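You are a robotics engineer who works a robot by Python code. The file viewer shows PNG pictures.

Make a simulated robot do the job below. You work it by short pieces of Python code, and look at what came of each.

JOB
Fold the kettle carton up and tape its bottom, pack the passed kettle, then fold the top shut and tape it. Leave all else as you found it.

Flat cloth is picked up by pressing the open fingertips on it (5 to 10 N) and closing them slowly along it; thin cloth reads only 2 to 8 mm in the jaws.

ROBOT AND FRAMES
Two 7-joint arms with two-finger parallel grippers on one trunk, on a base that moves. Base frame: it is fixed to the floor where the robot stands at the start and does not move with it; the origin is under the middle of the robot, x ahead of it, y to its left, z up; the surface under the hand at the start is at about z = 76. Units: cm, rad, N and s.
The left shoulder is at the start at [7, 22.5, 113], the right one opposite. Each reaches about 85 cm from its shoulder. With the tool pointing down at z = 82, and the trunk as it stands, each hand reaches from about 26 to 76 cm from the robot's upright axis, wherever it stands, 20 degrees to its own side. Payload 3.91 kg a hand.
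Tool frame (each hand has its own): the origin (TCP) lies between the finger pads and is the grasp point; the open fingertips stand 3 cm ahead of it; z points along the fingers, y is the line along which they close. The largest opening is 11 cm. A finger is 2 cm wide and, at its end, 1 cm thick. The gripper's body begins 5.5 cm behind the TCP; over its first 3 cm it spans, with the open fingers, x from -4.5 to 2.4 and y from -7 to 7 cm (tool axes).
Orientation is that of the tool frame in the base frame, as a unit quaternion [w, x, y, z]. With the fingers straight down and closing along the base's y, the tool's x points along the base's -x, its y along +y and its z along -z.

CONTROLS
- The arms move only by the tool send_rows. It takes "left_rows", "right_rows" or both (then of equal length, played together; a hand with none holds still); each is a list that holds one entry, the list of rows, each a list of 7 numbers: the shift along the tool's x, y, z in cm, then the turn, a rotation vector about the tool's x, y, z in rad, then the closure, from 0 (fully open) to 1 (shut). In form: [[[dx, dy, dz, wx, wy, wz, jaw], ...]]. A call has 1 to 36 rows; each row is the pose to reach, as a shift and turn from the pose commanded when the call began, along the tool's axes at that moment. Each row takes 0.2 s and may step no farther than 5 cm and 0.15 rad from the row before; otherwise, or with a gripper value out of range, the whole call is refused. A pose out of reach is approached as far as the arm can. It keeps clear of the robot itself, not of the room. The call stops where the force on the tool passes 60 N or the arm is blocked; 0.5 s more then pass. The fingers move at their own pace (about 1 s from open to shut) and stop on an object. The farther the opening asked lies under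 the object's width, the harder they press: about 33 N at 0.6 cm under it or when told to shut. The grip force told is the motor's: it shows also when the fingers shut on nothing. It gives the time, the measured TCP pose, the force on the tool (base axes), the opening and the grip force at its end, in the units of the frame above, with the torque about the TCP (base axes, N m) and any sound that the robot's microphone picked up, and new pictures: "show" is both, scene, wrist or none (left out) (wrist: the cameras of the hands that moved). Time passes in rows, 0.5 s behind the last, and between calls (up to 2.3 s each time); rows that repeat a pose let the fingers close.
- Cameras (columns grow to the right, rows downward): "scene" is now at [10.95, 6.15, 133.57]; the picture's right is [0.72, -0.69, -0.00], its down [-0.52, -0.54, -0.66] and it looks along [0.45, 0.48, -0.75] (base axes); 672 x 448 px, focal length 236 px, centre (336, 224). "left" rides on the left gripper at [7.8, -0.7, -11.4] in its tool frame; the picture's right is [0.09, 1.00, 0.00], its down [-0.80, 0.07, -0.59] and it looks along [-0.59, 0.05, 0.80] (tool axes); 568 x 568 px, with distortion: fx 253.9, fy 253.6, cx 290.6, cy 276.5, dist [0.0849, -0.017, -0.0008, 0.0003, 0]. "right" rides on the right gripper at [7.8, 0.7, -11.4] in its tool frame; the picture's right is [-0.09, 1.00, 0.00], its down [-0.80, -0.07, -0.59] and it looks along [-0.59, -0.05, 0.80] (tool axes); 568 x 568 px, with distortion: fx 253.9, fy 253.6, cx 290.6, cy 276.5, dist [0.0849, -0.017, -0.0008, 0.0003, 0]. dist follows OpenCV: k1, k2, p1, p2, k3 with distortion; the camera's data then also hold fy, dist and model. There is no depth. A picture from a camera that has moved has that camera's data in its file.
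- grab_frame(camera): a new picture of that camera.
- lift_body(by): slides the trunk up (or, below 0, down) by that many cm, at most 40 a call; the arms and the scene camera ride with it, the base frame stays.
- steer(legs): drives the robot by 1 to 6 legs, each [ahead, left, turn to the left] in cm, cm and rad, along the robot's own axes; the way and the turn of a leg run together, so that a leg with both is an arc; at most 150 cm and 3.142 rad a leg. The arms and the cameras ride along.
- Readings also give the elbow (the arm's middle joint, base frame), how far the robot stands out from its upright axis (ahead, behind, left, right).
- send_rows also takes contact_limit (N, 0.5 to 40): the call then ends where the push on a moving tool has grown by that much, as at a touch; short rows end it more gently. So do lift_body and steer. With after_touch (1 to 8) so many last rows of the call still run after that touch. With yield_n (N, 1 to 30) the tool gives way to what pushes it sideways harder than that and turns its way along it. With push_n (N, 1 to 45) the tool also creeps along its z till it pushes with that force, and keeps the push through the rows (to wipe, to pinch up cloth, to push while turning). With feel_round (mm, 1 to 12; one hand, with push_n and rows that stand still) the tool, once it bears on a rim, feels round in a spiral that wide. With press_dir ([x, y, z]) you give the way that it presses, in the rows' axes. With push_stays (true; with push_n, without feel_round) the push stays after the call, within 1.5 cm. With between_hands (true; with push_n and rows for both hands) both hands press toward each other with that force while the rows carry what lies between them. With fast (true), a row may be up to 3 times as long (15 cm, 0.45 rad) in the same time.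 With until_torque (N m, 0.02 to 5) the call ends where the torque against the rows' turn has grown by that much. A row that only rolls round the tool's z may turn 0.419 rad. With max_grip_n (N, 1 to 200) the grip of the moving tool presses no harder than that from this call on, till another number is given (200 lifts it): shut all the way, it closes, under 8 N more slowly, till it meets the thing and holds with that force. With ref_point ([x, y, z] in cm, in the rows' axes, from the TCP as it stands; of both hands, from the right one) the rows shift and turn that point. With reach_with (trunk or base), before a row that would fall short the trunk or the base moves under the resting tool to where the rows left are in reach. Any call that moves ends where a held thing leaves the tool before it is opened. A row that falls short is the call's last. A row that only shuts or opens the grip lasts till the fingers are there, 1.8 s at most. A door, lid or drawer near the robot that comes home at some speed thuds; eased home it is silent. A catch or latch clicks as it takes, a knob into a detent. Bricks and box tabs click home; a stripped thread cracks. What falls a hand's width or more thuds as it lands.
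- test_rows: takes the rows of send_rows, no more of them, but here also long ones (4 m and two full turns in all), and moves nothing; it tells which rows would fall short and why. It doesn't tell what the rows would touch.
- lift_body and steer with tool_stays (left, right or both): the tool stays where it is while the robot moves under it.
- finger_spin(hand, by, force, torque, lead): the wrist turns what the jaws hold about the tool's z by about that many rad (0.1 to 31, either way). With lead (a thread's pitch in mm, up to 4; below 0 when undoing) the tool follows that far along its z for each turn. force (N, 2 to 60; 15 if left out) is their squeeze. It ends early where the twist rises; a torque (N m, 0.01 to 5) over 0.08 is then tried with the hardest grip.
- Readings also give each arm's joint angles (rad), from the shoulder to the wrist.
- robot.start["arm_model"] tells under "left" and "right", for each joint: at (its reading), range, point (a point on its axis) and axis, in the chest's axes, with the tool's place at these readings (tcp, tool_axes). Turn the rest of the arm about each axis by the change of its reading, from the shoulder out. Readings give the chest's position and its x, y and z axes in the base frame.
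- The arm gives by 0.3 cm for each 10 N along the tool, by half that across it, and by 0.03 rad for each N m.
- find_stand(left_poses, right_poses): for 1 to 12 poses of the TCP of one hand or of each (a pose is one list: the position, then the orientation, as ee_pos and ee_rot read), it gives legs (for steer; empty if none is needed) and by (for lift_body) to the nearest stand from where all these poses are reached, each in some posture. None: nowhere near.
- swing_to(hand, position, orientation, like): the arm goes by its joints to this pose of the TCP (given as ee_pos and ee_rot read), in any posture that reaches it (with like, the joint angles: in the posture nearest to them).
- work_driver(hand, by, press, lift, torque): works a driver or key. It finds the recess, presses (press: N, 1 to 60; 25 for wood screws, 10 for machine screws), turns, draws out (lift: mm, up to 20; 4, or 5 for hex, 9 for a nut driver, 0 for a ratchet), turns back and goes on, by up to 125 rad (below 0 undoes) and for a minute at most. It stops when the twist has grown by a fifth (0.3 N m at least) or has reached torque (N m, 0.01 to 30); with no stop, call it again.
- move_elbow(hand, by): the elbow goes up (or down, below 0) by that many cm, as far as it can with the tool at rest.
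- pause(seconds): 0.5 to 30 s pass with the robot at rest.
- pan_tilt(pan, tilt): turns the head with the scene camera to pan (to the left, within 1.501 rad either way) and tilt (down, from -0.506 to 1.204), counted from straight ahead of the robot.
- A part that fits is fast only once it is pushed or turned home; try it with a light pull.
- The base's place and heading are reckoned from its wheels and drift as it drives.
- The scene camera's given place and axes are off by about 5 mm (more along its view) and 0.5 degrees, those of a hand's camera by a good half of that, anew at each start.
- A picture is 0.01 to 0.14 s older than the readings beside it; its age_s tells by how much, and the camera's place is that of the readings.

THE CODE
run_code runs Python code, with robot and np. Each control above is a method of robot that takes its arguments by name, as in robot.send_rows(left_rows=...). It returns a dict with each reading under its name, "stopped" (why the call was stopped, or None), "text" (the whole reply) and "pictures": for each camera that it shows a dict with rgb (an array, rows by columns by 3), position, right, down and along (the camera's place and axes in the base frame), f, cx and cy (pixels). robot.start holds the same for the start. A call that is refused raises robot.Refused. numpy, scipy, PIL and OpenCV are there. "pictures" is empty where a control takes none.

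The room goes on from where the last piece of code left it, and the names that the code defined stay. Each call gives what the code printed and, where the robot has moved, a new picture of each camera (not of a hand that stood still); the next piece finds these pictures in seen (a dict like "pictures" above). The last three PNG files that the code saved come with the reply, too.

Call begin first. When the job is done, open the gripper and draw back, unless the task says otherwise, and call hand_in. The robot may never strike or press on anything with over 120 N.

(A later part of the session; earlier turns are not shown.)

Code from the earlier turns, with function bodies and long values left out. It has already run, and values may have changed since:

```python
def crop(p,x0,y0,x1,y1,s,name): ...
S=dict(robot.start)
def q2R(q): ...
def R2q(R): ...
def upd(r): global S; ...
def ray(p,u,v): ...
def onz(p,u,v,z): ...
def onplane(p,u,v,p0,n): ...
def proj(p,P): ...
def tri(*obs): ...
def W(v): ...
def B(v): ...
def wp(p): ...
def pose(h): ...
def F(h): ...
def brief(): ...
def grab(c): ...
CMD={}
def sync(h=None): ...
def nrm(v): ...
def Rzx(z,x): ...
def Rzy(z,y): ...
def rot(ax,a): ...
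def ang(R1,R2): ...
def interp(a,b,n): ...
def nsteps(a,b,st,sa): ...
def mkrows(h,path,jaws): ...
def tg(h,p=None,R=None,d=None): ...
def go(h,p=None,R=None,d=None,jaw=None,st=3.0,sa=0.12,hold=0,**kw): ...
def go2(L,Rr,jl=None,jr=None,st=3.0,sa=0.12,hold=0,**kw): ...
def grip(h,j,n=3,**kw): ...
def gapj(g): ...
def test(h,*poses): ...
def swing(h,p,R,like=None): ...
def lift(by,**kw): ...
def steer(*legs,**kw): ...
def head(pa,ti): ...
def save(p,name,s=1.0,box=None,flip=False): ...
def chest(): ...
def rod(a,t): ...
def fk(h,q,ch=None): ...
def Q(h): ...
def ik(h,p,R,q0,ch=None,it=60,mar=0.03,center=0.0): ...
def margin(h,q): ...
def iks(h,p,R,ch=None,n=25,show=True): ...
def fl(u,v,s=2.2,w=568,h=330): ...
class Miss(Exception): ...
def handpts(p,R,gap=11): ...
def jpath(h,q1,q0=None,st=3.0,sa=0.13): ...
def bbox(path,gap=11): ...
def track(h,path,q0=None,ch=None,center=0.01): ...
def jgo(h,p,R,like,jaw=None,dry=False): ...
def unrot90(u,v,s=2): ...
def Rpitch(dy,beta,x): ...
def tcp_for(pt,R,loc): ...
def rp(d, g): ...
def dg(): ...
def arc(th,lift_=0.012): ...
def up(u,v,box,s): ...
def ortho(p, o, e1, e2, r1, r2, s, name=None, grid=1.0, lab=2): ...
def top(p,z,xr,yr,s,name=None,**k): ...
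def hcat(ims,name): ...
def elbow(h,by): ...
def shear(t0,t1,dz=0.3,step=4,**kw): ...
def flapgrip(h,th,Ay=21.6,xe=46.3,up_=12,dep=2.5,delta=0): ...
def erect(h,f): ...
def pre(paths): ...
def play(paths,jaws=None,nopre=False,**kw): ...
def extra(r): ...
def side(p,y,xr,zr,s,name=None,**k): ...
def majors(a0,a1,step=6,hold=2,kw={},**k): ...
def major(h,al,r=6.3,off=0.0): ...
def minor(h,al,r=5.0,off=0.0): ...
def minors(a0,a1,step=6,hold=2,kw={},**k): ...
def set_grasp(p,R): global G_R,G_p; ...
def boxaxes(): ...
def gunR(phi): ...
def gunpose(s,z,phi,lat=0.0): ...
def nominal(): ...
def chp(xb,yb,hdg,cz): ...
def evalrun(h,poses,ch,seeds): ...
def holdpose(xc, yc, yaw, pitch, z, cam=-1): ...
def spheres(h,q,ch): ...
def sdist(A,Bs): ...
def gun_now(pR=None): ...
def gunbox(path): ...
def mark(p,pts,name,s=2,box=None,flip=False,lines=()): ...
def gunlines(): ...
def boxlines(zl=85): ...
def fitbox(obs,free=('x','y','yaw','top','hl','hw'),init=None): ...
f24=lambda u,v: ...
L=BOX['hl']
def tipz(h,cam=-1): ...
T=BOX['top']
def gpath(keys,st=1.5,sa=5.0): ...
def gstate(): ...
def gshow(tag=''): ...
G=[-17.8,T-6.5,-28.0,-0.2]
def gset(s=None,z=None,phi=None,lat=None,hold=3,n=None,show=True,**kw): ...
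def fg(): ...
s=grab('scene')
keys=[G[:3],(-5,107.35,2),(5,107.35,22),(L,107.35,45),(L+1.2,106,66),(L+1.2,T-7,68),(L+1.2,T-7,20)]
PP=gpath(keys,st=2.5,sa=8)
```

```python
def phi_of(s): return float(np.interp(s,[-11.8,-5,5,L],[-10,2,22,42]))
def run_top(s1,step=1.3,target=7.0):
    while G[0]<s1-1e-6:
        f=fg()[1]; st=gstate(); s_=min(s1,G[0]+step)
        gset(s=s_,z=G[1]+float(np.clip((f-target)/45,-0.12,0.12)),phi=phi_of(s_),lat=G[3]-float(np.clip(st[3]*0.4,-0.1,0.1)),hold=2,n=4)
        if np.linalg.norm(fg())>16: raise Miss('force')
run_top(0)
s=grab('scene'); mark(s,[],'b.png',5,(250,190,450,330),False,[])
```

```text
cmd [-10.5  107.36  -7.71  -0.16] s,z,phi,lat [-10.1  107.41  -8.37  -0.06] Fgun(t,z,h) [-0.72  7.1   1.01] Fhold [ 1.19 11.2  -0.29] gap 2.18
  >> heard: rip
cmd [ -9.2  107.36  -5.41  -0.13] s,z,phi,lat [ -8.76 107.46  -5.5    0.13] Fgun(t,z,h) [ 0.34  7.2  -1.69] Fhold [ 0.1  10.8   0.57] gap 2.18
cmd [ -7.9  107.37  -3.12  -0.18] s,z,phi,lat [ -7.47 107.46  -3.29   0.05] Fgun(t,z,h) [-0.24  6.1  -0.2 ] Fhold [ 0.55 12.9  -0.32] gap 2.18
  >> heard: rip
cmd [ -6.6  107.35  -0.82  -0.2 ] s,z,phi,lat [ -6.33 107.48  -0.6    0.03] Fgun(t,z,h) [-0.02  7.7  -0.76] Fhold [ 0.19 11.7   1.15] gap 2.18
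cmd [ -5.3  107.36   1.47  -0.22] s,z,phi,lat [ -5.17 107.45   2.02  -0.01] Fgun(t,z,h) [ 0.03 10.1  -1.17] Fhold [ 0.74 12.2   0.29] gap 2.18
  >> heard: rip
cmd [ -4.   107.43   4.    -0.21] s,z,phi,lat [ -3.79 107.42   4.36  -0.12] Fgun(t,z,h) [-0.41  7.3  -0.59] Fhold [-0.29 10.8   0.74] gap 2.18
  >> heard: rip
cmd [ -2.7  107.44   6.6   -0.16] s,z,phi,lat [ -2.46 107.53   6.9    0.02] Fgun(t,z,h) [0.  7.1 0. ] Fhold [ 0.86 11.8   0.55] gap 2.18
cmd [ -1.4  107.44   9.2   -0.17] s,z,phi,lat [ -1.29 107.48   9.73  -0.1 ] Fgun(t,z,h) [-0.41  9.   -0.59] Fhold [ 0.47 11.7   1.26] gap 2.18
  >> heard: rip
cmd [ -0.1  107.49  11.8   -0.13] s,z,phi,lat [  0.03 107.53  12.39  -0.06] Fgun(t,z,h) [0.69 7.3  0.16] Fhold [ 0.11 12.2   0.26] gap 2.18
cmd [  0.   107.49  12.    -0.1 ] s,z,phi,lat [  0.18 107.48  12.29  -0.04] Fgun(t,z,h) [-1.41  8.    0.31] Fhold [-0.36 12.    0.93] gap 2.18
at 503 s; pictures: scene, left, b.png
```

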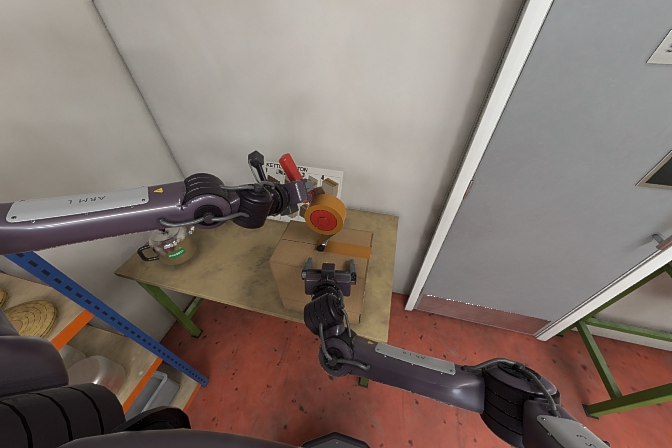

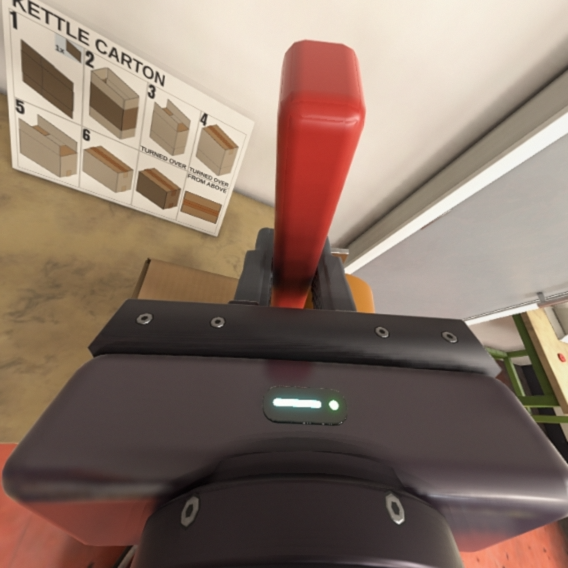

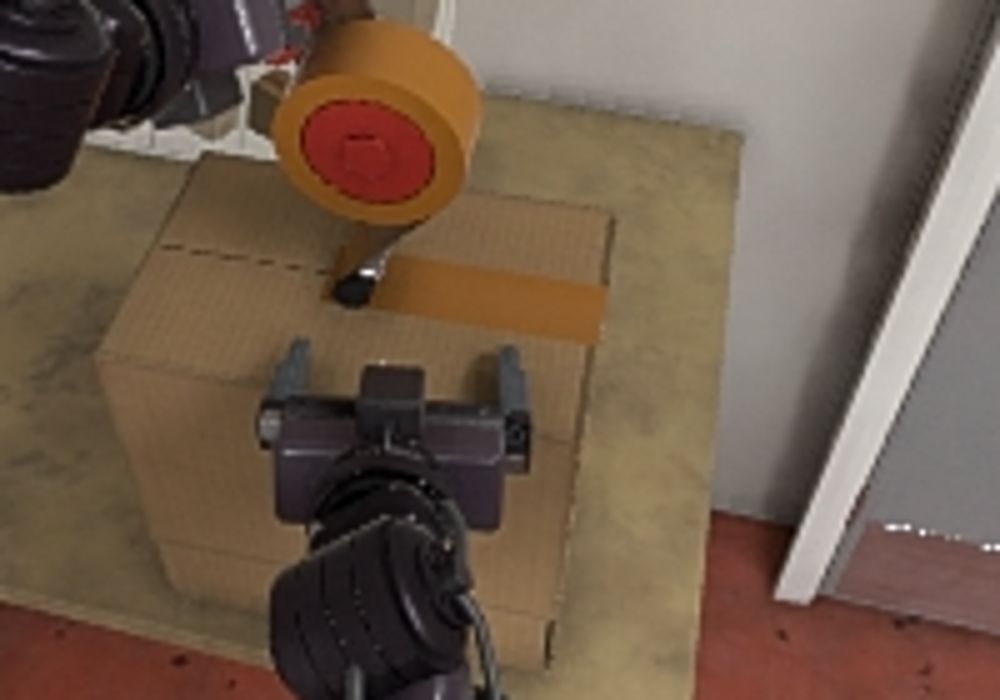

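```python
run_top(13.0)
s=grab('scene'); mark(s,[],'b.png',5,(220,180,420,320),False,[])
```

```text
cmd [  1.3  107.51  14.6   -0.09] s,z,phi,lat [  1.44 107.49  14.77   0.03] Fgun(t,z,h) [ 1.08  6.9  -0.01] Fhold [ 0.99 11.9   0.49] gap 2.18
  >> heard: rip
cmd [  2.6  107.51  17.2   -0.1 ] s,z,phi,lat [  2.52 107.44  17.83   0.09] Fgun(t,z,h) [-0.61  6.9   0.73] Fhold [ 0.44 11.4  -0.58] gap 2.18
cmd [  3.9  107.51  19.8   -0.14] s,z,phi,lat [  3.91 107.66  20.4   -0.02] Fgun(t,z,h) [ 0.26  6.9  -0.11] Fhold [ 0.87 11.9  -0.3 ] gap 2.18
  >> heard: rip
cmd [  5.2  107.51  22.41  -0.13] s,z,phi,lat [  5.33 107.65  23.03  -0.07] Fgun(t,z,h) [-0.6   6.3  -0.13] Fhold [-0.72 11.6  -0.07] gap 2.18
cmd [  6.5  107.49  25.06  -0.1 ] s,z,phi,lat [  6.36 107.57  25.56   0.08] Fgun(t,z,h) [-1.    5.7   0.36] Fhold [ 0.2  12.1  -0.24] gap 2.18
  >> heard: rip
cmd [  7.8  107.46  27.71  -0.13] s,z,phi,lat [  7.77 107.56  28.46   0.04] Fgun(t,z,h) [-0.54  6.7   0.  ] Fhold [-0.3  11.9   0.21] gap 2.18
cmd [  9.1  107.46  30.37  -0.15] s,z,phi,lat [  8.8  107.49  31.42  -0.14] Fgun(t,z,h) [-1.71  6.9  -0.02] Fhold [-0.68 11.7   0.38] gap 2.18
  >> heard: rip
cmd [ 10.4  107.45  33.02  -0.09] s,z,phi,lat [ 10.29 107.59  33.85  -0.03] Fgun(t,z,h) [-1.49  6.6  -0.04] Fhold [ 0.41 12.1   0.59] gap 2.18
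cmd [ 11.7  107.45  35.67  -0.08] s,z,phi,lat [ 11.67 107.56  36.43   0.03] Fgun(t,z,h) [-0.45  6.8  -0.5 ] Fhold [ 0.63 11.2   0.03] gap 2.18
  >> heard: rip
cmd [ 13.   107.44  38.33  -0.09] s,z,phi,lat [ 12.83 107.58  39.25  -0.11] Fgun(t,z,h) [-0.76  5.9   0.56] Fhold [-0.17 12.5  -0.39] gap 2.18
at 516 s; pictures: scene, left, b.png
```

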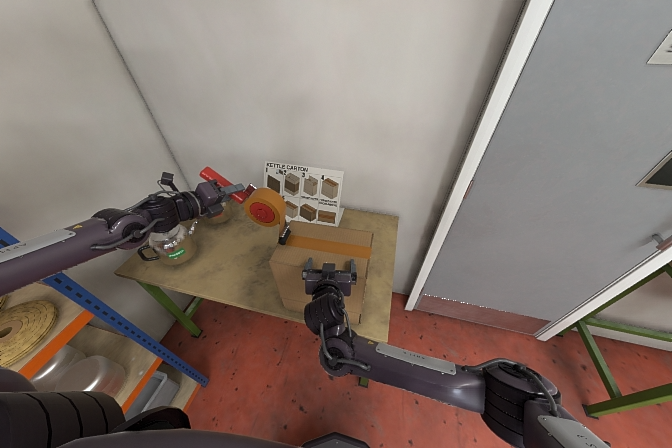

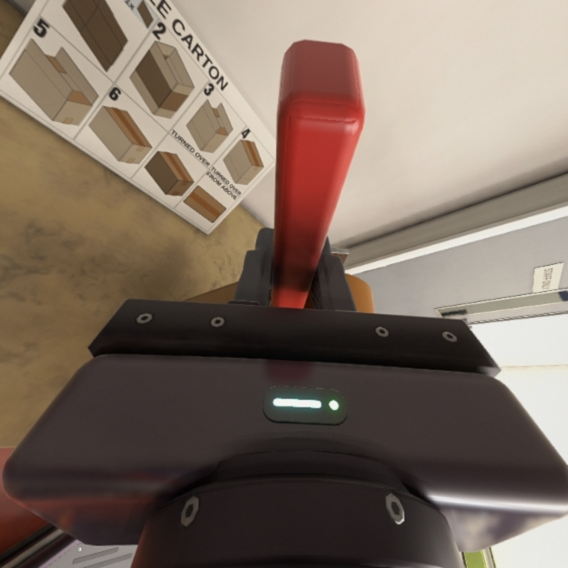

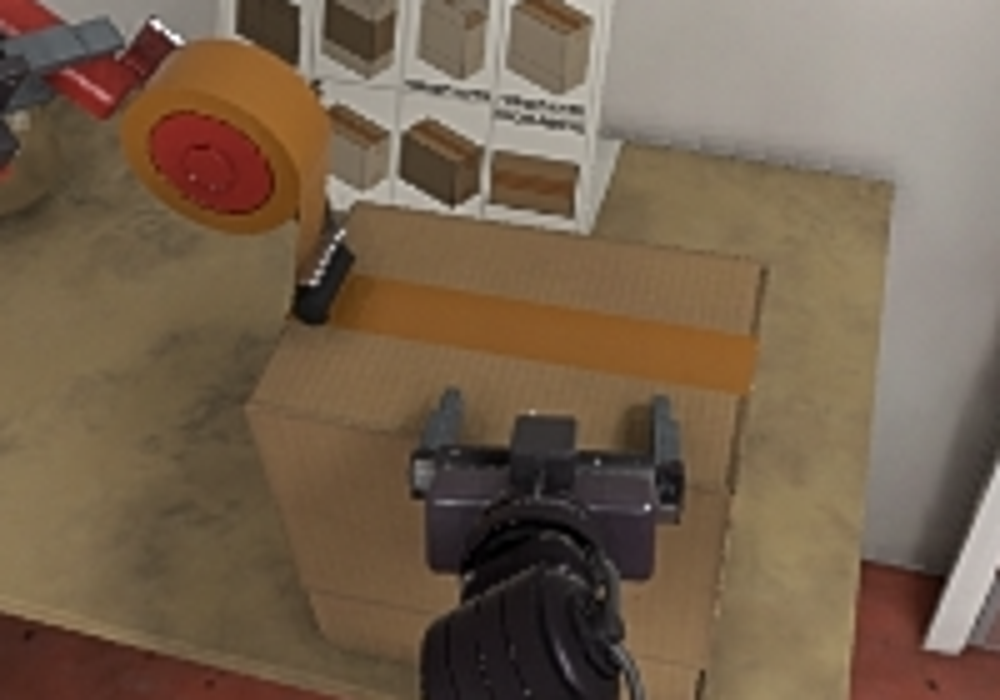

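```python
def comp(phi):
    f=np.radians(phi); ax=np.array([np.sin(f),np.cos(f)]); la=np.array([np.cos(f),-np.sin(f)])
    return 0.028*np.outer(ax,ax)+0.14*np.outer(la,la)
def corner_B(zend,target=5.5,phimax=68):
    na=0.0
    for i in range(22):
        f=fg()[:2]; m=np.linalg.norm(f)
        if m>2.5: na=float(np.clip(max(na-0.1,np.arctan2(f[0],f[1])+0.08),0,np.pi/2))
        n=np.array([np.sin(na),np.cos(na)]); tg_=np.array([np.cos(na),-np.sin(na)])
        d=0.35*tg_+0.6*comp(G[2])@n*float(np.clip(f@n-target,-4,4))
        gset(s=G[0]+d[0],z=G[1]+d[1],phi=min(phimax,G[2]+4),hold=3,n=2)
        if np.linalg.norm(fg())>14: raise Miss('force')
        if gstate()[1]<zend: break
corner_B(105.2)
s=grab('scene'); mark(s,[],'b.png',5,(200,180,400,320),False,[])
```

```text
cmd [ 13.34 107.46  42.33  -0.09] s,z,phi,lat [ 13.34 107.67  42.96   0.02] Fgun(t,z,h) [0.11 6.7  0.26] Fhold [ 0.09 12.2  -0.5 ] gap 2.18
cmd [ 13.65 107.48  46.33  -0.09] s,z,phi,lat [ 13.68 107.57  46.91  -0.07] Fgun(t,z,h) [ 0.22  6.5  -0.56] Fhold [ 0.25 12.    1.28] gap 2.18
cmd [ 13.97 107.48  50.33  -0.09] s,z,phi,lat [ 14.02 107.68  50.91  -0.13] Fgun(t,z,h) [-0.54  4.5   0.  ] Fhold [-0.45 12.7   0.04] gap 2.18
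cmd [ 14.36 107.42  54.33  -0.09] s,z,phi,lat [ 14.33 107.58  55.12   0.06] Fgun(t,z,h) [0.65 5.4  0.26] Fhold [ 1.15 12.3   0.34] gap 2.18
cmd [ 14.7  107.35  58.33  -0.09] s,z,phi,lat [ 14.75 107.46  59.27   0.1 ] Fgun(t,z,h) [1.12 6.8  0.98] Fhold [-0.22 12.4   0.02] gap 2.18
cmd [ 15.01 107.34  62.33  -0.09] s,z,phi,lat [ 15.17 107.27  62.45   0.05] Fgun(t,z,h) [ 2.45  3.1  -0.22] Fhold [-0.09 12.4  -0.04] gap 2.18
cmd [ 15.27 107.05  66.33  -0.09] s,z,phi,lat [ 15.18 107.09  66.73   0.2 ] Fgun(t,z,h) [ 2.67  4.   -0.78] Fhold [-0.69 12.4  -0.7 ] gap 2.18
  >> heard: rip
cmd [ 15.54 106.81  68.    -0.09] s,z,phi,lat [ 15.97 106.09  66.99   0.12] Fgun(t,z,h) [ 4.34  1.3  -0.13] Fhold [ 1.17 12.    0.57] gap 2.18
cmd [ 15.6  106.47  68.    -0.09] s,z,phi,lat [ 16.   105.74  67.13  -0.05] Fgun(t,z,h) [ 2.76  0.2  -0.74] Fhold [ 0.57 12.3  -0.1 ] gap 2.18
cmd [ 15.52 106.18  68.    -0.09] s,z,phi,lat [ 16.03 105.34  66.85   0.06] Fgun(t,z,h) [ 3.76  1.2  -1.11] Fhold [ 0.26 12.5   0.43] gap 2.18
cmd [ 15.52 105.86  68.    -0.09] s,z,phi,lat [ 15.95 105.1   66.95   0.02] Fgun(t,z,h) [3.29 1.4  0.11] Fhold [ 1.11 12.1  -0.1 ] gap 2.18
at 528 s; pictures: scene, left, b.png
```

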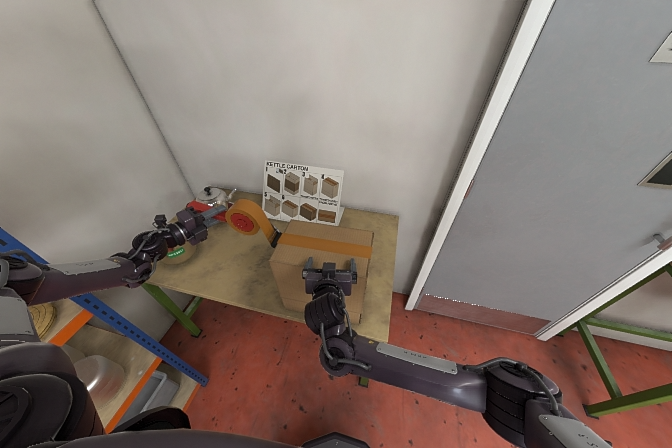

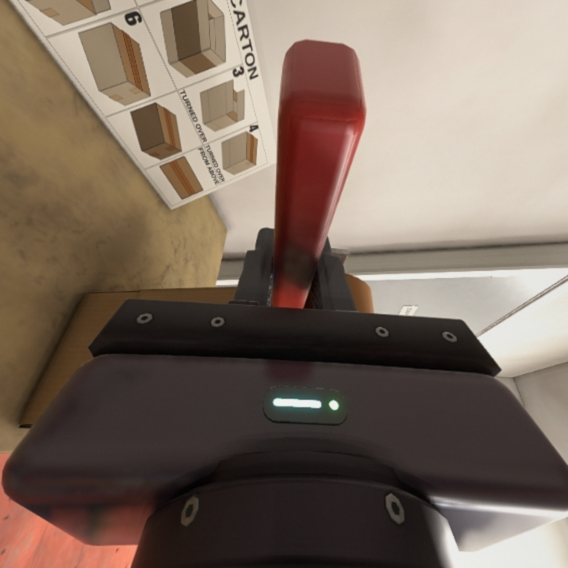

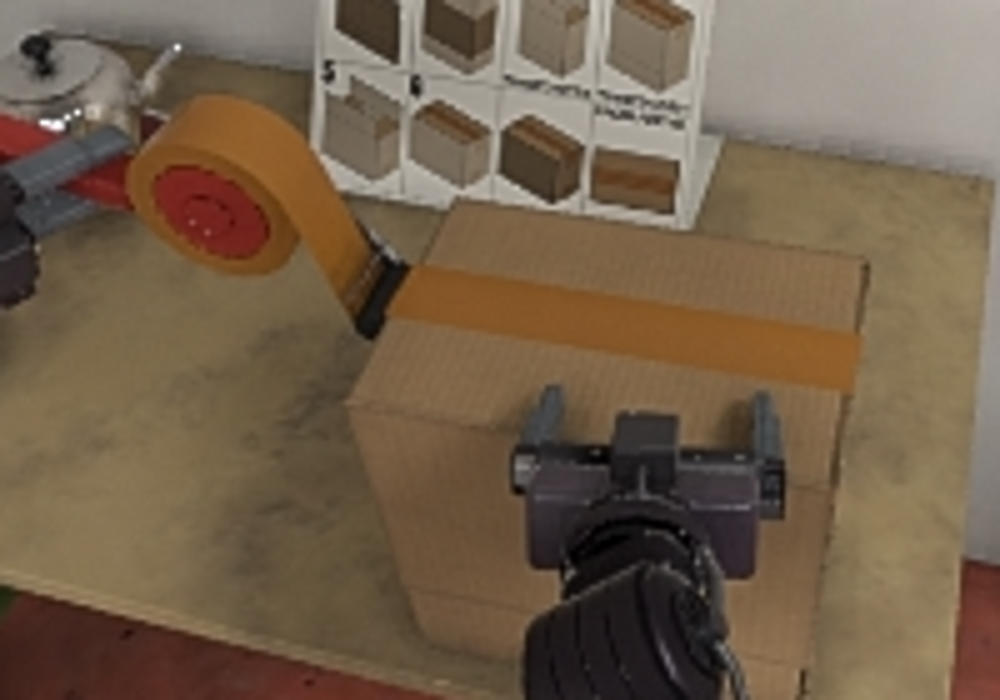

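```python
def run_B(zend,target=5.2,step=1.0):
    while gstate()[1]>zend:
        gset(s=G[0]+float(np.clip((fg()[0]-target)*0.05,-0.15,0.15)),z=G[1]-step,hold=3,n=3)
        if np.linalg.norm(fg())>12: raise Miss('force')
gset(s=G[0]-0.12); gset(s=G[0]-0.1)
run_B(98.6)
s=grab('scene'); mark(s,[],'b.png',5,(190,180,390,330),False,[])
```

```text
cmd [ 15.4  105.86  68.    -0.09] s,z,phi,lat [ 15.95 105.02  66.84   0.04] Fgun(t,z,h) [4.35 1.3  0.41] Fhold [ 0.05 13.5  -0.41] gap 2.18
cmd [ 15.3  105.86  68.    -0.09] s,z,phi,lat [ 15.87 105.09  66.67   0.03] Fgun(t,z,h) [ 5.05 -0.5   0.26] Fhold [-0.09 12.8   0.5 ] gap 2.18
  >> heard: rip
cmd [ 15.29 104.86  68.    -0.09] s,z,phi,lat [ 15.87 104.07  66.78   0.01] Fgun(t,z,h) [3.91 1.2  0.99] Fhold [ 0.06 12.8   0.13] gap 2.18
cmd [ 15.23 103.86  68.    -0.09] s,z,phi,lat [ 15.88 102.86  66.7   -0.03] Fgun(t,z,h) [4.77 0.5  0.15] Fhold [-0.26 12.3   0.11] gap 2.18
  >> heard: rip
cmd [ 15.21 102.86  68.    -0.09] s,z,phi,lat [ 15.86 101.94  66.67   0.1 ] Fgun(t,z,h) [5.   0.2  0.67] Fhold [-0.38 13.6   0.71] gap 2.18
cmd [ 15.2  101.86  68.    -0.09] s,z,phi,lat [ 15.86 100.93  66.67   0.08] Fgun(t,z,h) [ 4.42  0.4  -0.31] Fhold [-0.17 12.9  -0.93] gap 2.18
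cmd [ 15.16 100.86  68.    -0.09] s,z,phi,lat [ 15.78 100.12  66.67   0.07] Fgun(t,z,h) [5.78 1.   0.33] Fhold [-0.43 13.5   0.26] gap 2.18
cmd [15.19 99.86 68.   -0.09] s,z,phi,lat [15.86 99.05 66.68  0.05] Fgun(t,z,h) [ 5.68 -0.   -0.25] Fhold [-0.5  13.    0.45] gap 2.18
cmd [15.21 98.86 68.   -0.09] s,z,phi,lat [15.85 98.18 66.86  0.01] Fgun(t,z,h) [ 3.14 -0.1   0.48] Fhold [-0.4  12.8   0.49] gap 2.18
at 539 s; pictures: scene, left, b.png
```

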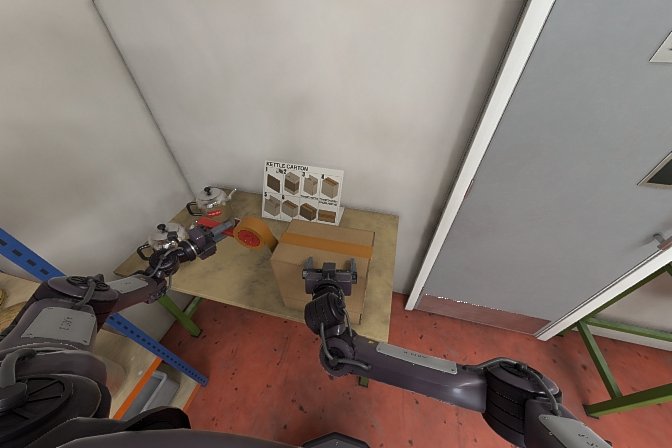

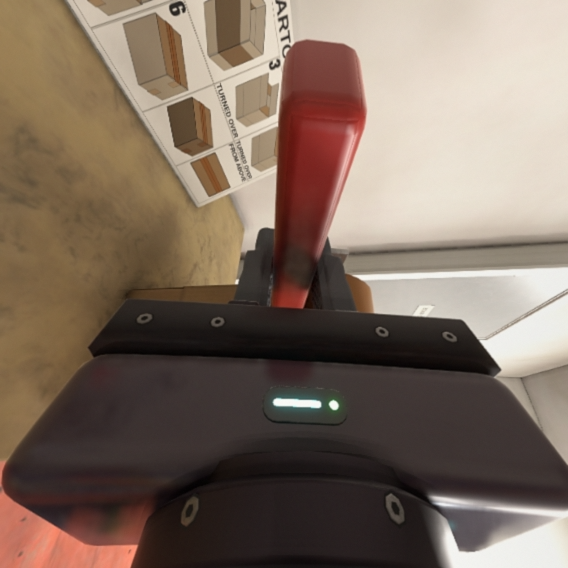

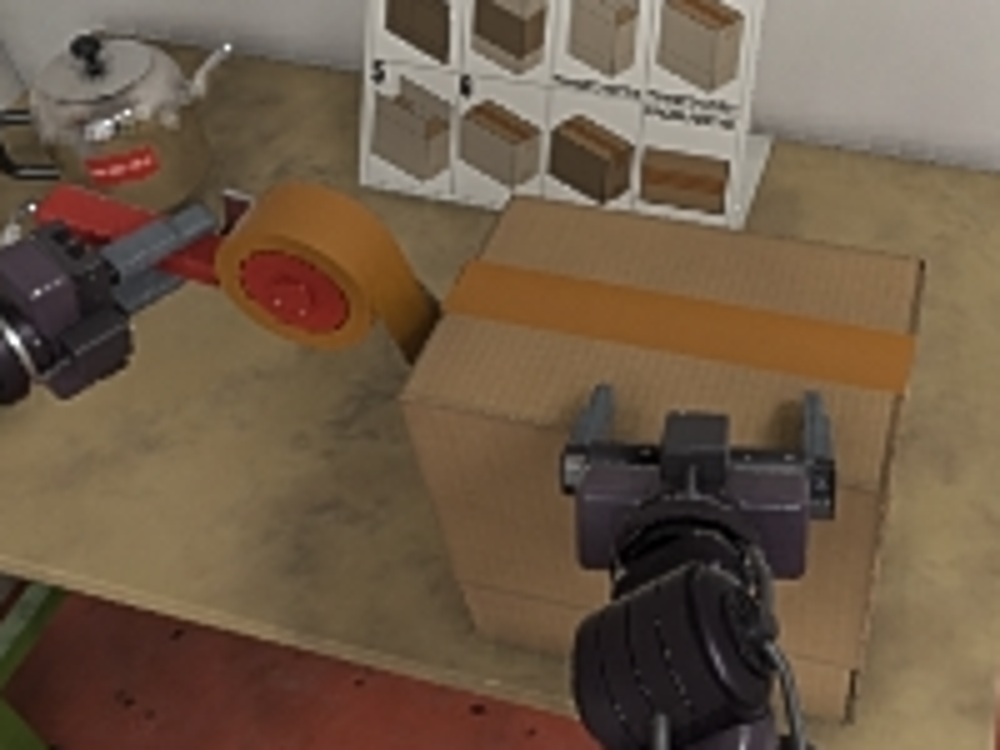

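```python
HEARD=[]
_ex3=extra
def extra(r):
    _ex3(r)
    for ln in r['text'].split('\n'):
        if ln.startswith('heard'): HEARD.append(ln)
HEARD.clear()
for ph in (63,58,53,48,44,40,37):
    gset(s=G[0]+float(np.clip((fg()[0]-4.5)*0.06,-0.15,0.15)),phi=ph,hold=3)
    if any('rip'!=x.split(': ')[1].strip() for x in HEARD) or np.linalg.norm(fg())>10: break
print(HEARD)
s=grab('scene'); mark(s,[],'b.png',5,(190,160,390,310),False,[])
```

```text
cmd [15.13 98.86 63.   -0.09] s,z,phi,lat [15.77 97.94 61.86  0.07] Fgun(t,z,h) [ 4.01 -0.7   0.17] Fhold [ 0.11 13.9   0.26] gap 2.18
cmd [15.1  98.86 58.   -0.09] s,z,phi,lat [15.77 98.06 56.64  0.14] Fgun(t,z,h) [3.16 0.8  0.16] Fhold [ 0.17 13.2   0.39] gap 2.18
cmd [15.02 98.86 53.   -0.09] s,z,phi,lat [15.64 98.04 51.48  0.11] Fgun(t,z,h) [ 5.11 -0.1   0.39] Fhold [-0.13 12.   -0.48] gap 2.18
cmd [15.06 98.86 48.   -0.09] s,z,phi,lat [15.71 98.23 46.69  0.07] Fgun(t,z,h) [3.09 0.6  0.35] Fhold [ 1.09 12.    1.07] gap 2.18
cmd [14.97 98.86 44.   -0.09] s,z,phi,lat [15.62 98.25 42.54 -0.01] Fgun(t,z,h) [ 4.7  0.7 -0.2] Fhold [-0.26 11.7   0.11] gap 2.18
cmd [14.98 98.86 40.   -0.09] s,z,phi,lat [15.54 98.25 38.35  0.07] Fgun(t,z,h) [ 2.99  1.1  -0.23] Fhold [-0.13 13.2   0.6 ] gap 2.18
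cmd [14.89 98.86 37.   -0.09] s,z,phi,lat [15.55 98.35 35.6   0.2 ] Fgun(t,z,h) [ 5.46 -0.4   0.31] Fhold [-0.67 12.7  -0.48] gap 2.18
[]
at 547 s; pictures: scene, left, b.png
```

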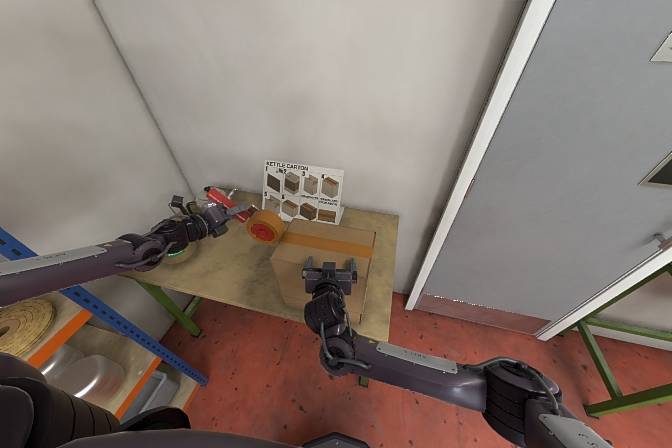

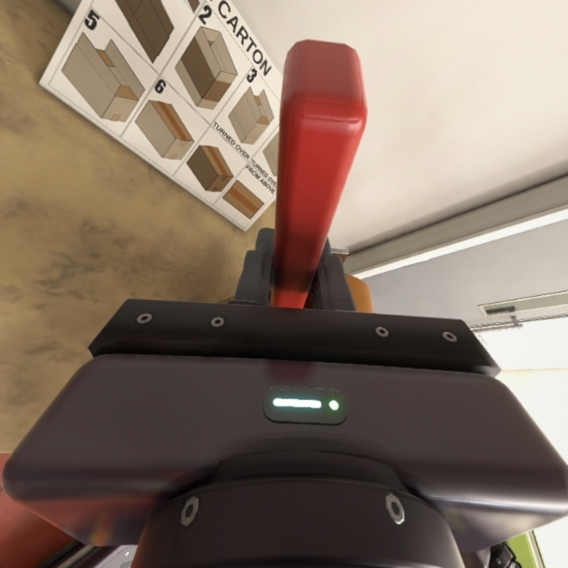

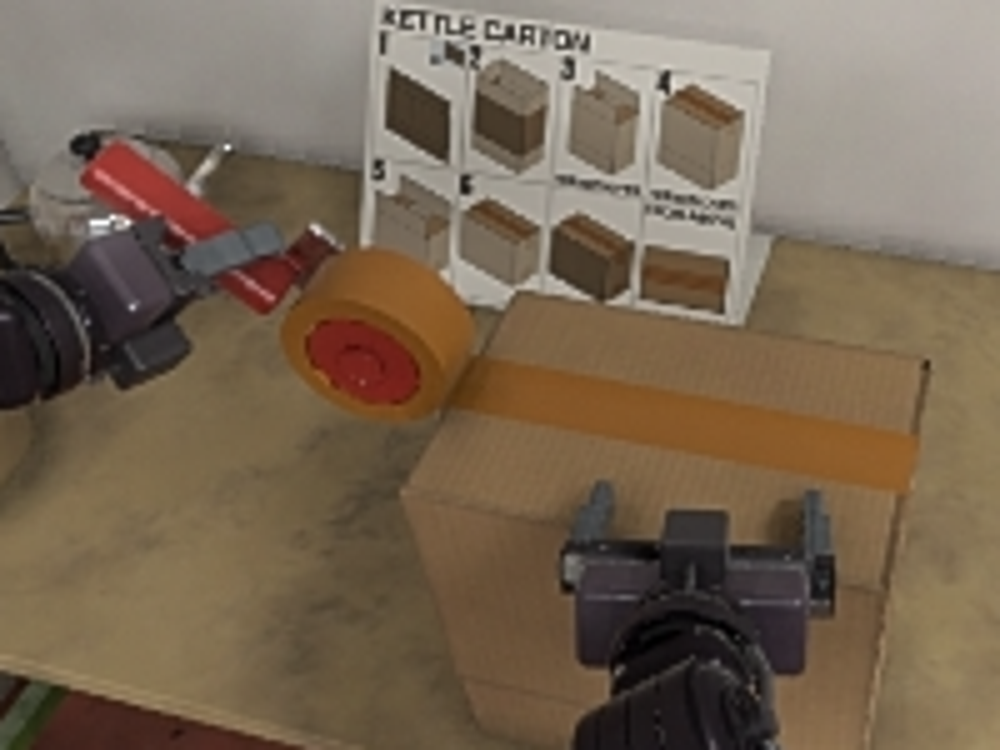

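```python
def lever():
    # torque about the roller centre, along the roller axis, gravity removed
    p,R=pose('left'); c,Rg=gun_now(); cg=c+Rg@np.array([-12.8,2.9,0.]); Tq=W(S['left_torque']); f=F('left')+[0,0,4.4]
    Tq=Tq-np.cross((cg-p)/100,[0,0,-4.4]); return round(float((Tq+np.cross((p-c)/100,f))@boxaxes()[1]),2)
print(lever())
for ph in (35.5,34,32.5,31,29.5):
    gset(phi=ph,hold=4); print(lever())
    if HEARD or np.linalg.norm(fg())>8: break
s=grab('scene'); mark(s,[],'b.png',5,(190,160,390,310),False,[])
```

```text
-0.55
cmd [14.89 98.86 35.5  -0.09] s,z,phi,lat [15.49 98.37 34.28  0.19] Fgun(t,z,h) [4.61 1.7  0.84] Fhold [ 0.71 12.2   0.92] gap 2.18
-0.17
cmd [14.89 98.86 34.   -0.09] s,z,phi,lat [15.76 98.47 32.69  0.28] Fgun(t,z,h) [5.49 1.8  1.07] Fhold [-0.65 12.   -0.26] gap 2.18
-0.35
cmd [14.89 98.86 32.5  -0.09] s,z,phi,lat [15.48 98.48 31.56  0.19] Fgun(t,z,h) [5.78 2.   0.87] Fhold [-0.07 12.7   0.19] gap 2.18
-0.48
cmd [14.89 98.86 31.   -0.09] s,z,phi,lat [15.64 98.67 29.86  0.17] Fgun(t,z,h) [6.32 2.7  0.86] Fhold [ 0.07 11.7  -0.19] gap 2.18
-0.51
cmd [14.89 98.86 29.5  -0.09] s,z,phi,lat [15.69 98.6  28.23  0.35] Fgun(t,z,h) [7.36 3.3  0.41] Fhold [ 0.24 12.6   0.2 ] gap 2.18
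-0.69
at 553 s; pictures: scene, left, b.png
```

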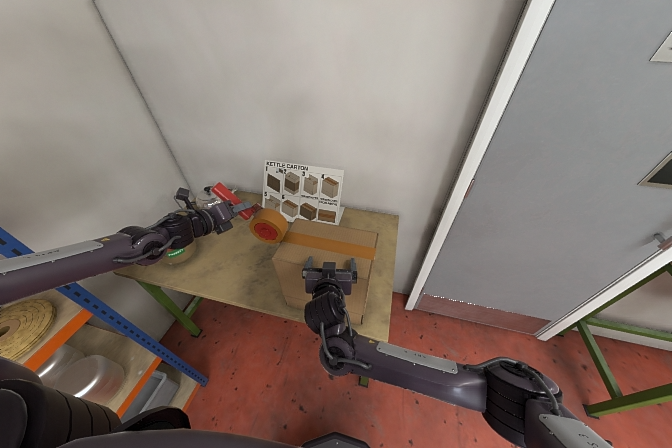

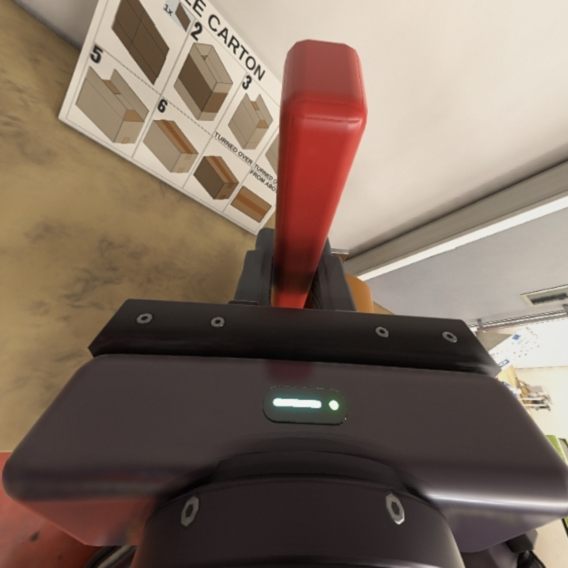

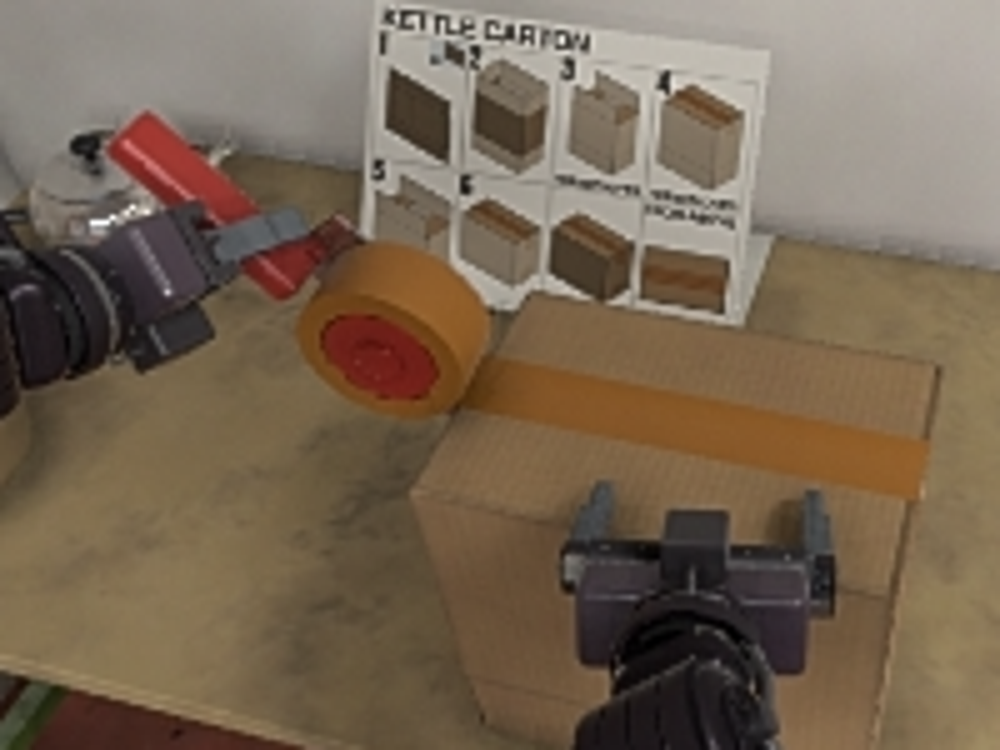

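```python
gset(s=15.3,phi=33,hold=2); gset(s=15.5,z=98.6,phi=38,hold=3)
go('right',d=[0,0,2.5],st=0.7)
go('right',d=[-10,0,2],st=2); gshow()
r=steer([0,17,0],tool_stays='left'); gshow(); brief(); print(Q('left'),Q('right'))
```

```text
cmd [15.3  98.86 33.   -0.09] s,z,phi,lat [15.52 98.51 32.21  0.05] Fgun(t,z,h) [-0.04 -0.1   0.09] Fhold [ 0.13 12.3   0.48] gap 2.18
cmd [15.5  98.6  38.   -0.09] s,z,phi,lat [15.55 98.42 37.89  0.29] Fgun(t,z,h) [ 0.11  0.1  -0.28] Fhold [ 0.06 12.4   0.13] gap 2.18
 s,z,phi,lat [15.5  98.45 38.03  0.29] Fgun(t,z,h) [0.49 0.2  0.4 ] Fhold [ 0.54  0.   -0.  ] gap 2.18
 s,z,phi,lat [15.86 98.5  37.83  0.33] Fgun(t,z,h) [ 0.43  0.5  -0.26] Fhold [ 0.63 -0.2   0.03] gap 2.18
left: p [ 55.1   31.24 114.37] z [ 0.92 -0.28 -0.28] y [ 0.03 -0.67  0.74] F [-0.28  0.42 -3.9 ] T [ 0.32  0.   -0.03] gap 2.18 grip 33.0 elb [ 11.28  52.11 138.4 ]
right: p [ 37.62  14.98 112.48] z [ 0.89  0.19 -0.41] y [-0.21  0.98 -0.  ] F [ 0.01  0.63 -0.2 ] T [-0.02 -0.   -0.02] gap 10.98 grip 0.1 elb [ 31.21 -14.21 132.93]
t 562.1 stopped None base [-4.06  0.51] 0.002 chest z 140.59
[ 1.44  1.34 -2.1   1.89  0.38 -0.24 -0.85] [ 1.36 -0.2  -2.33  1.73  1.44 -1.73  0.86]
at 562 s; pictures: scene, right, left
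```

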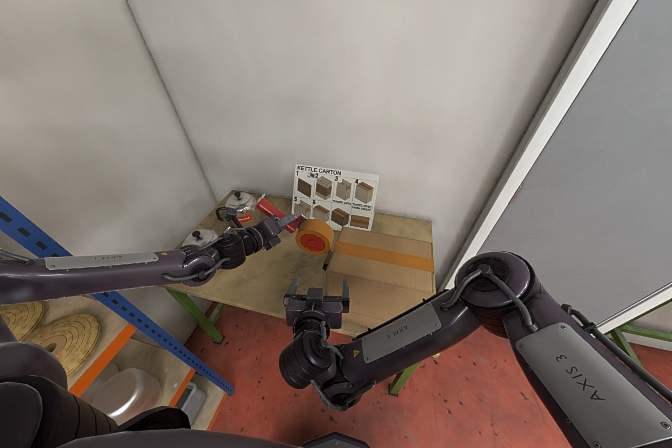

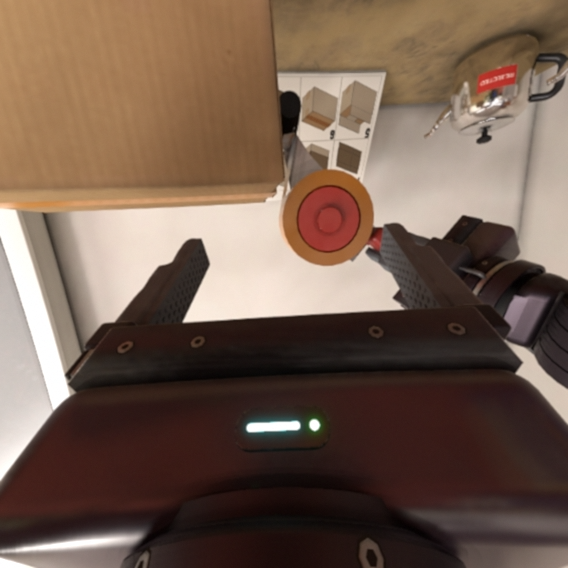

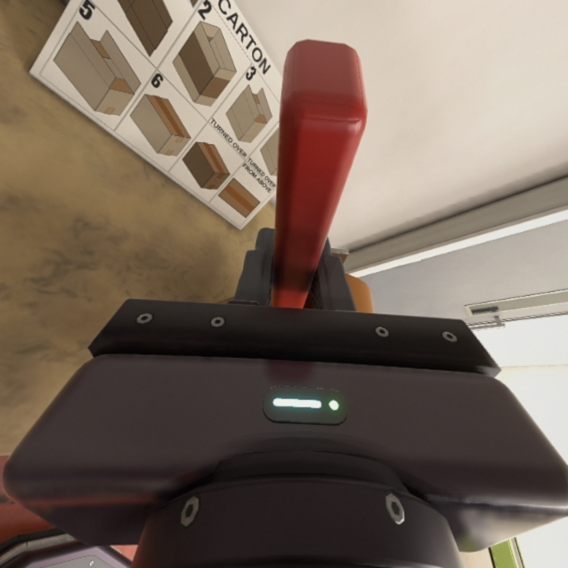

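```python
Rv=Rzx([1,0.25,-0.35],[0,0,-1])
for p_ in ([43,21,103],[43,19,103]):
    iks('right',p_,Rv,n=8); test('right',*interp(CMD['right'],(np.array(p_,float),Rv),8))
```

```text
none
every row is in reach
 q [ 0.74 -0.1  -1.92  1.25  1.1  -1.    0.74] m 0.05 elb [ 22.64 -16.61 118.14]
every row is in reach
at 562 s; pictures: scene
```

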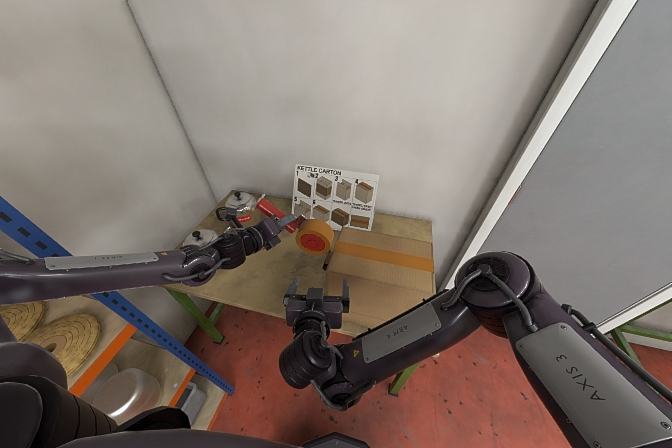

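```python
go('right',[40,21.5,103],Rv,st=1.5,sa=0.06,hold=2); print(Q('right'))
r19=grab('right'); print(r19['position'])
def front(p,x,yr,zr,s,name=None,**k): return ortho(p,[x,0,0],[0,-1,0],[0,0,-1],(-yr[1],-yr[0]),(-zr[1],-zr[0]),s,name,**k)
front(r19,53.5,(10,26),(93,111),55,'a.png',grid=0)
```

```text
[ 0.9  -0.23 -2.18  1.24  1.08 -1.25  0.99]
[27.1  18.9  99.19]
at 564 s; pictures: scene, right, a.png
```

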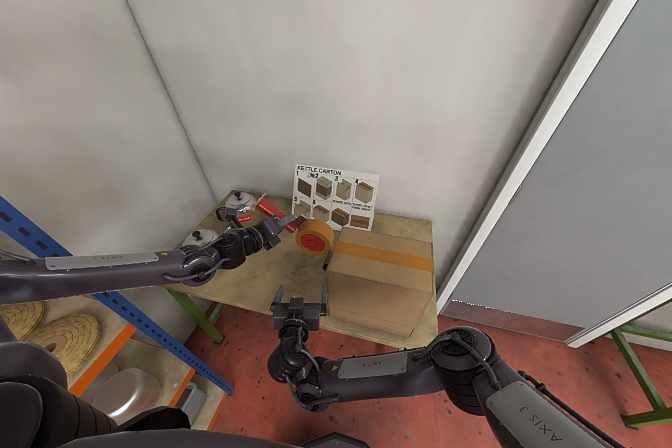

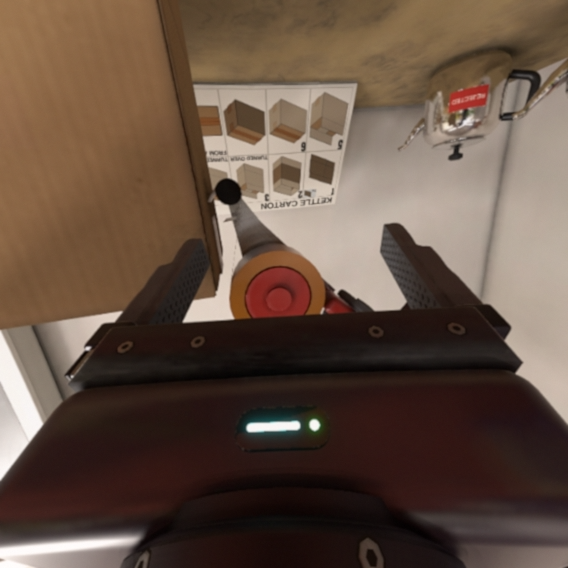

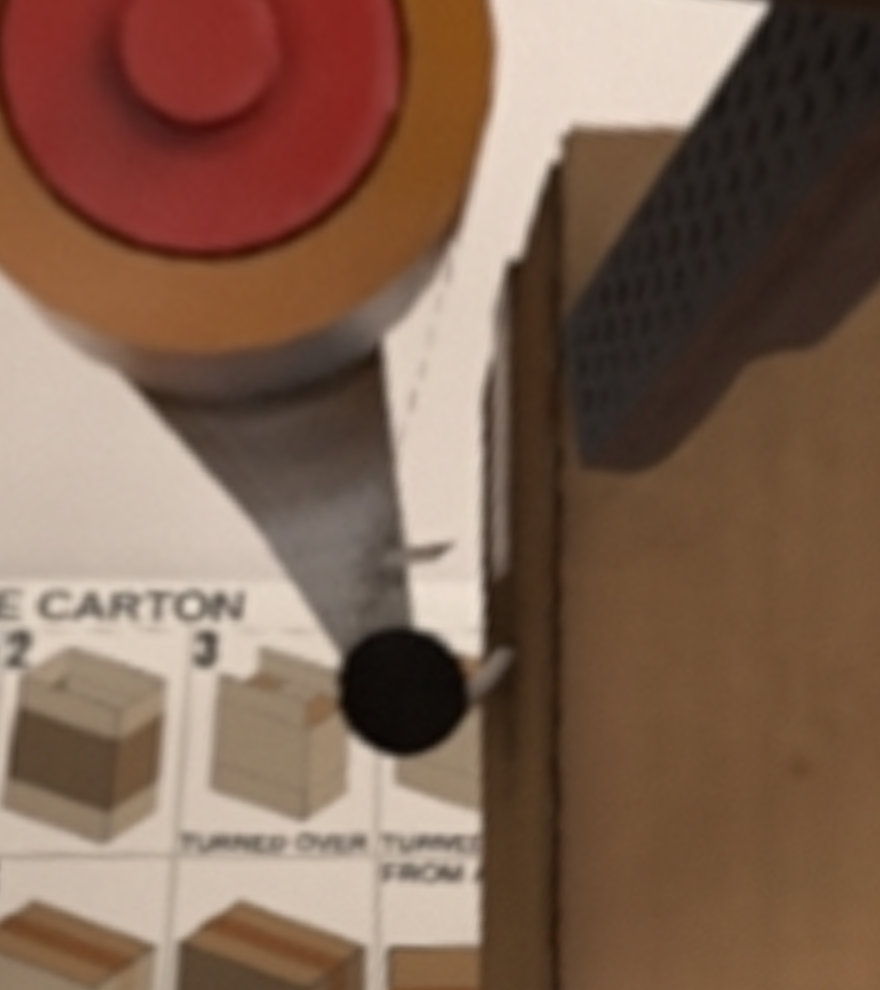

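```python
G[:]=list(gstate()); G[3]=0.1; sync('left')
def look(tag=None):
    p=grab('right'); return front(p,53.5,(13,23),(95,110),45,tag,grid=0)
HEARD.clear(); ims_=[]
gset(s=16.0,z=99.9,phi=32); gset(phi=24); ims_.append(look())
for i in range(4):
    gset(s=G[0]-0.22); 
    if i%2: ims_.append(look())
    if HEARD: break
ims_.append(look()) if len(ims_)<3 else None
hcat(ims_,'a.png'); print(HEARD)
```

```text
cmd [16.  99.9 32.   0.1] s,z,phi,lat [16.08 99.77 32.02 -0.01] Fgun(t,z,h) [-0.94  0.3   0.49] Fhold [-0.02  0.2  -0.22] gap 2.18
cmd [16.  99.9 24.   0.1] s,z,phi,lat [16.06 99.9  23.9   0.08] Fgun(t,z,h) [0.09 0.2  0.04] Fhold [ 0.14 -0.5  -0.91] gap 2.18
cmd [15.78 99.9  24.    0.1 ] s,z,phi,lat [16.   99.86 23.87 -0.  ] Fgun(t,z,h) [0.69 1.9  0.16] Fhold [0.52 0.   0.31] gap 2.18
cmd [15.56 99.9  24.    0.1 ] s,z,phi,lat [15.62 99.77 23.87 -0.04] Fgun(t,z,h) [0.72 0.6  0.07] Fhold [-0.61  0.5   0.73] gap 2.18
cmd [15.34 99.9  24.    0.1 ] s,z,phi,lat [15.48 99.91 23.96  0.03] Fgun(t,z,h) [ 0.57  0.3  -0.1 ] Fhold [-0.13 -0.8   0.06] gap 2.18
cmd [15.12 99.9  24.    0.1 ] s,z,phi,lat [15.25 99.87 24.   -0.03] Fgun(t,z,h) [ 1.69  0.9  -0.2 ] Fhold [ 0.02 -0.3  -0.32] gap 2.18
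[]
at 571 s; pictures: scene, left, a.png
```

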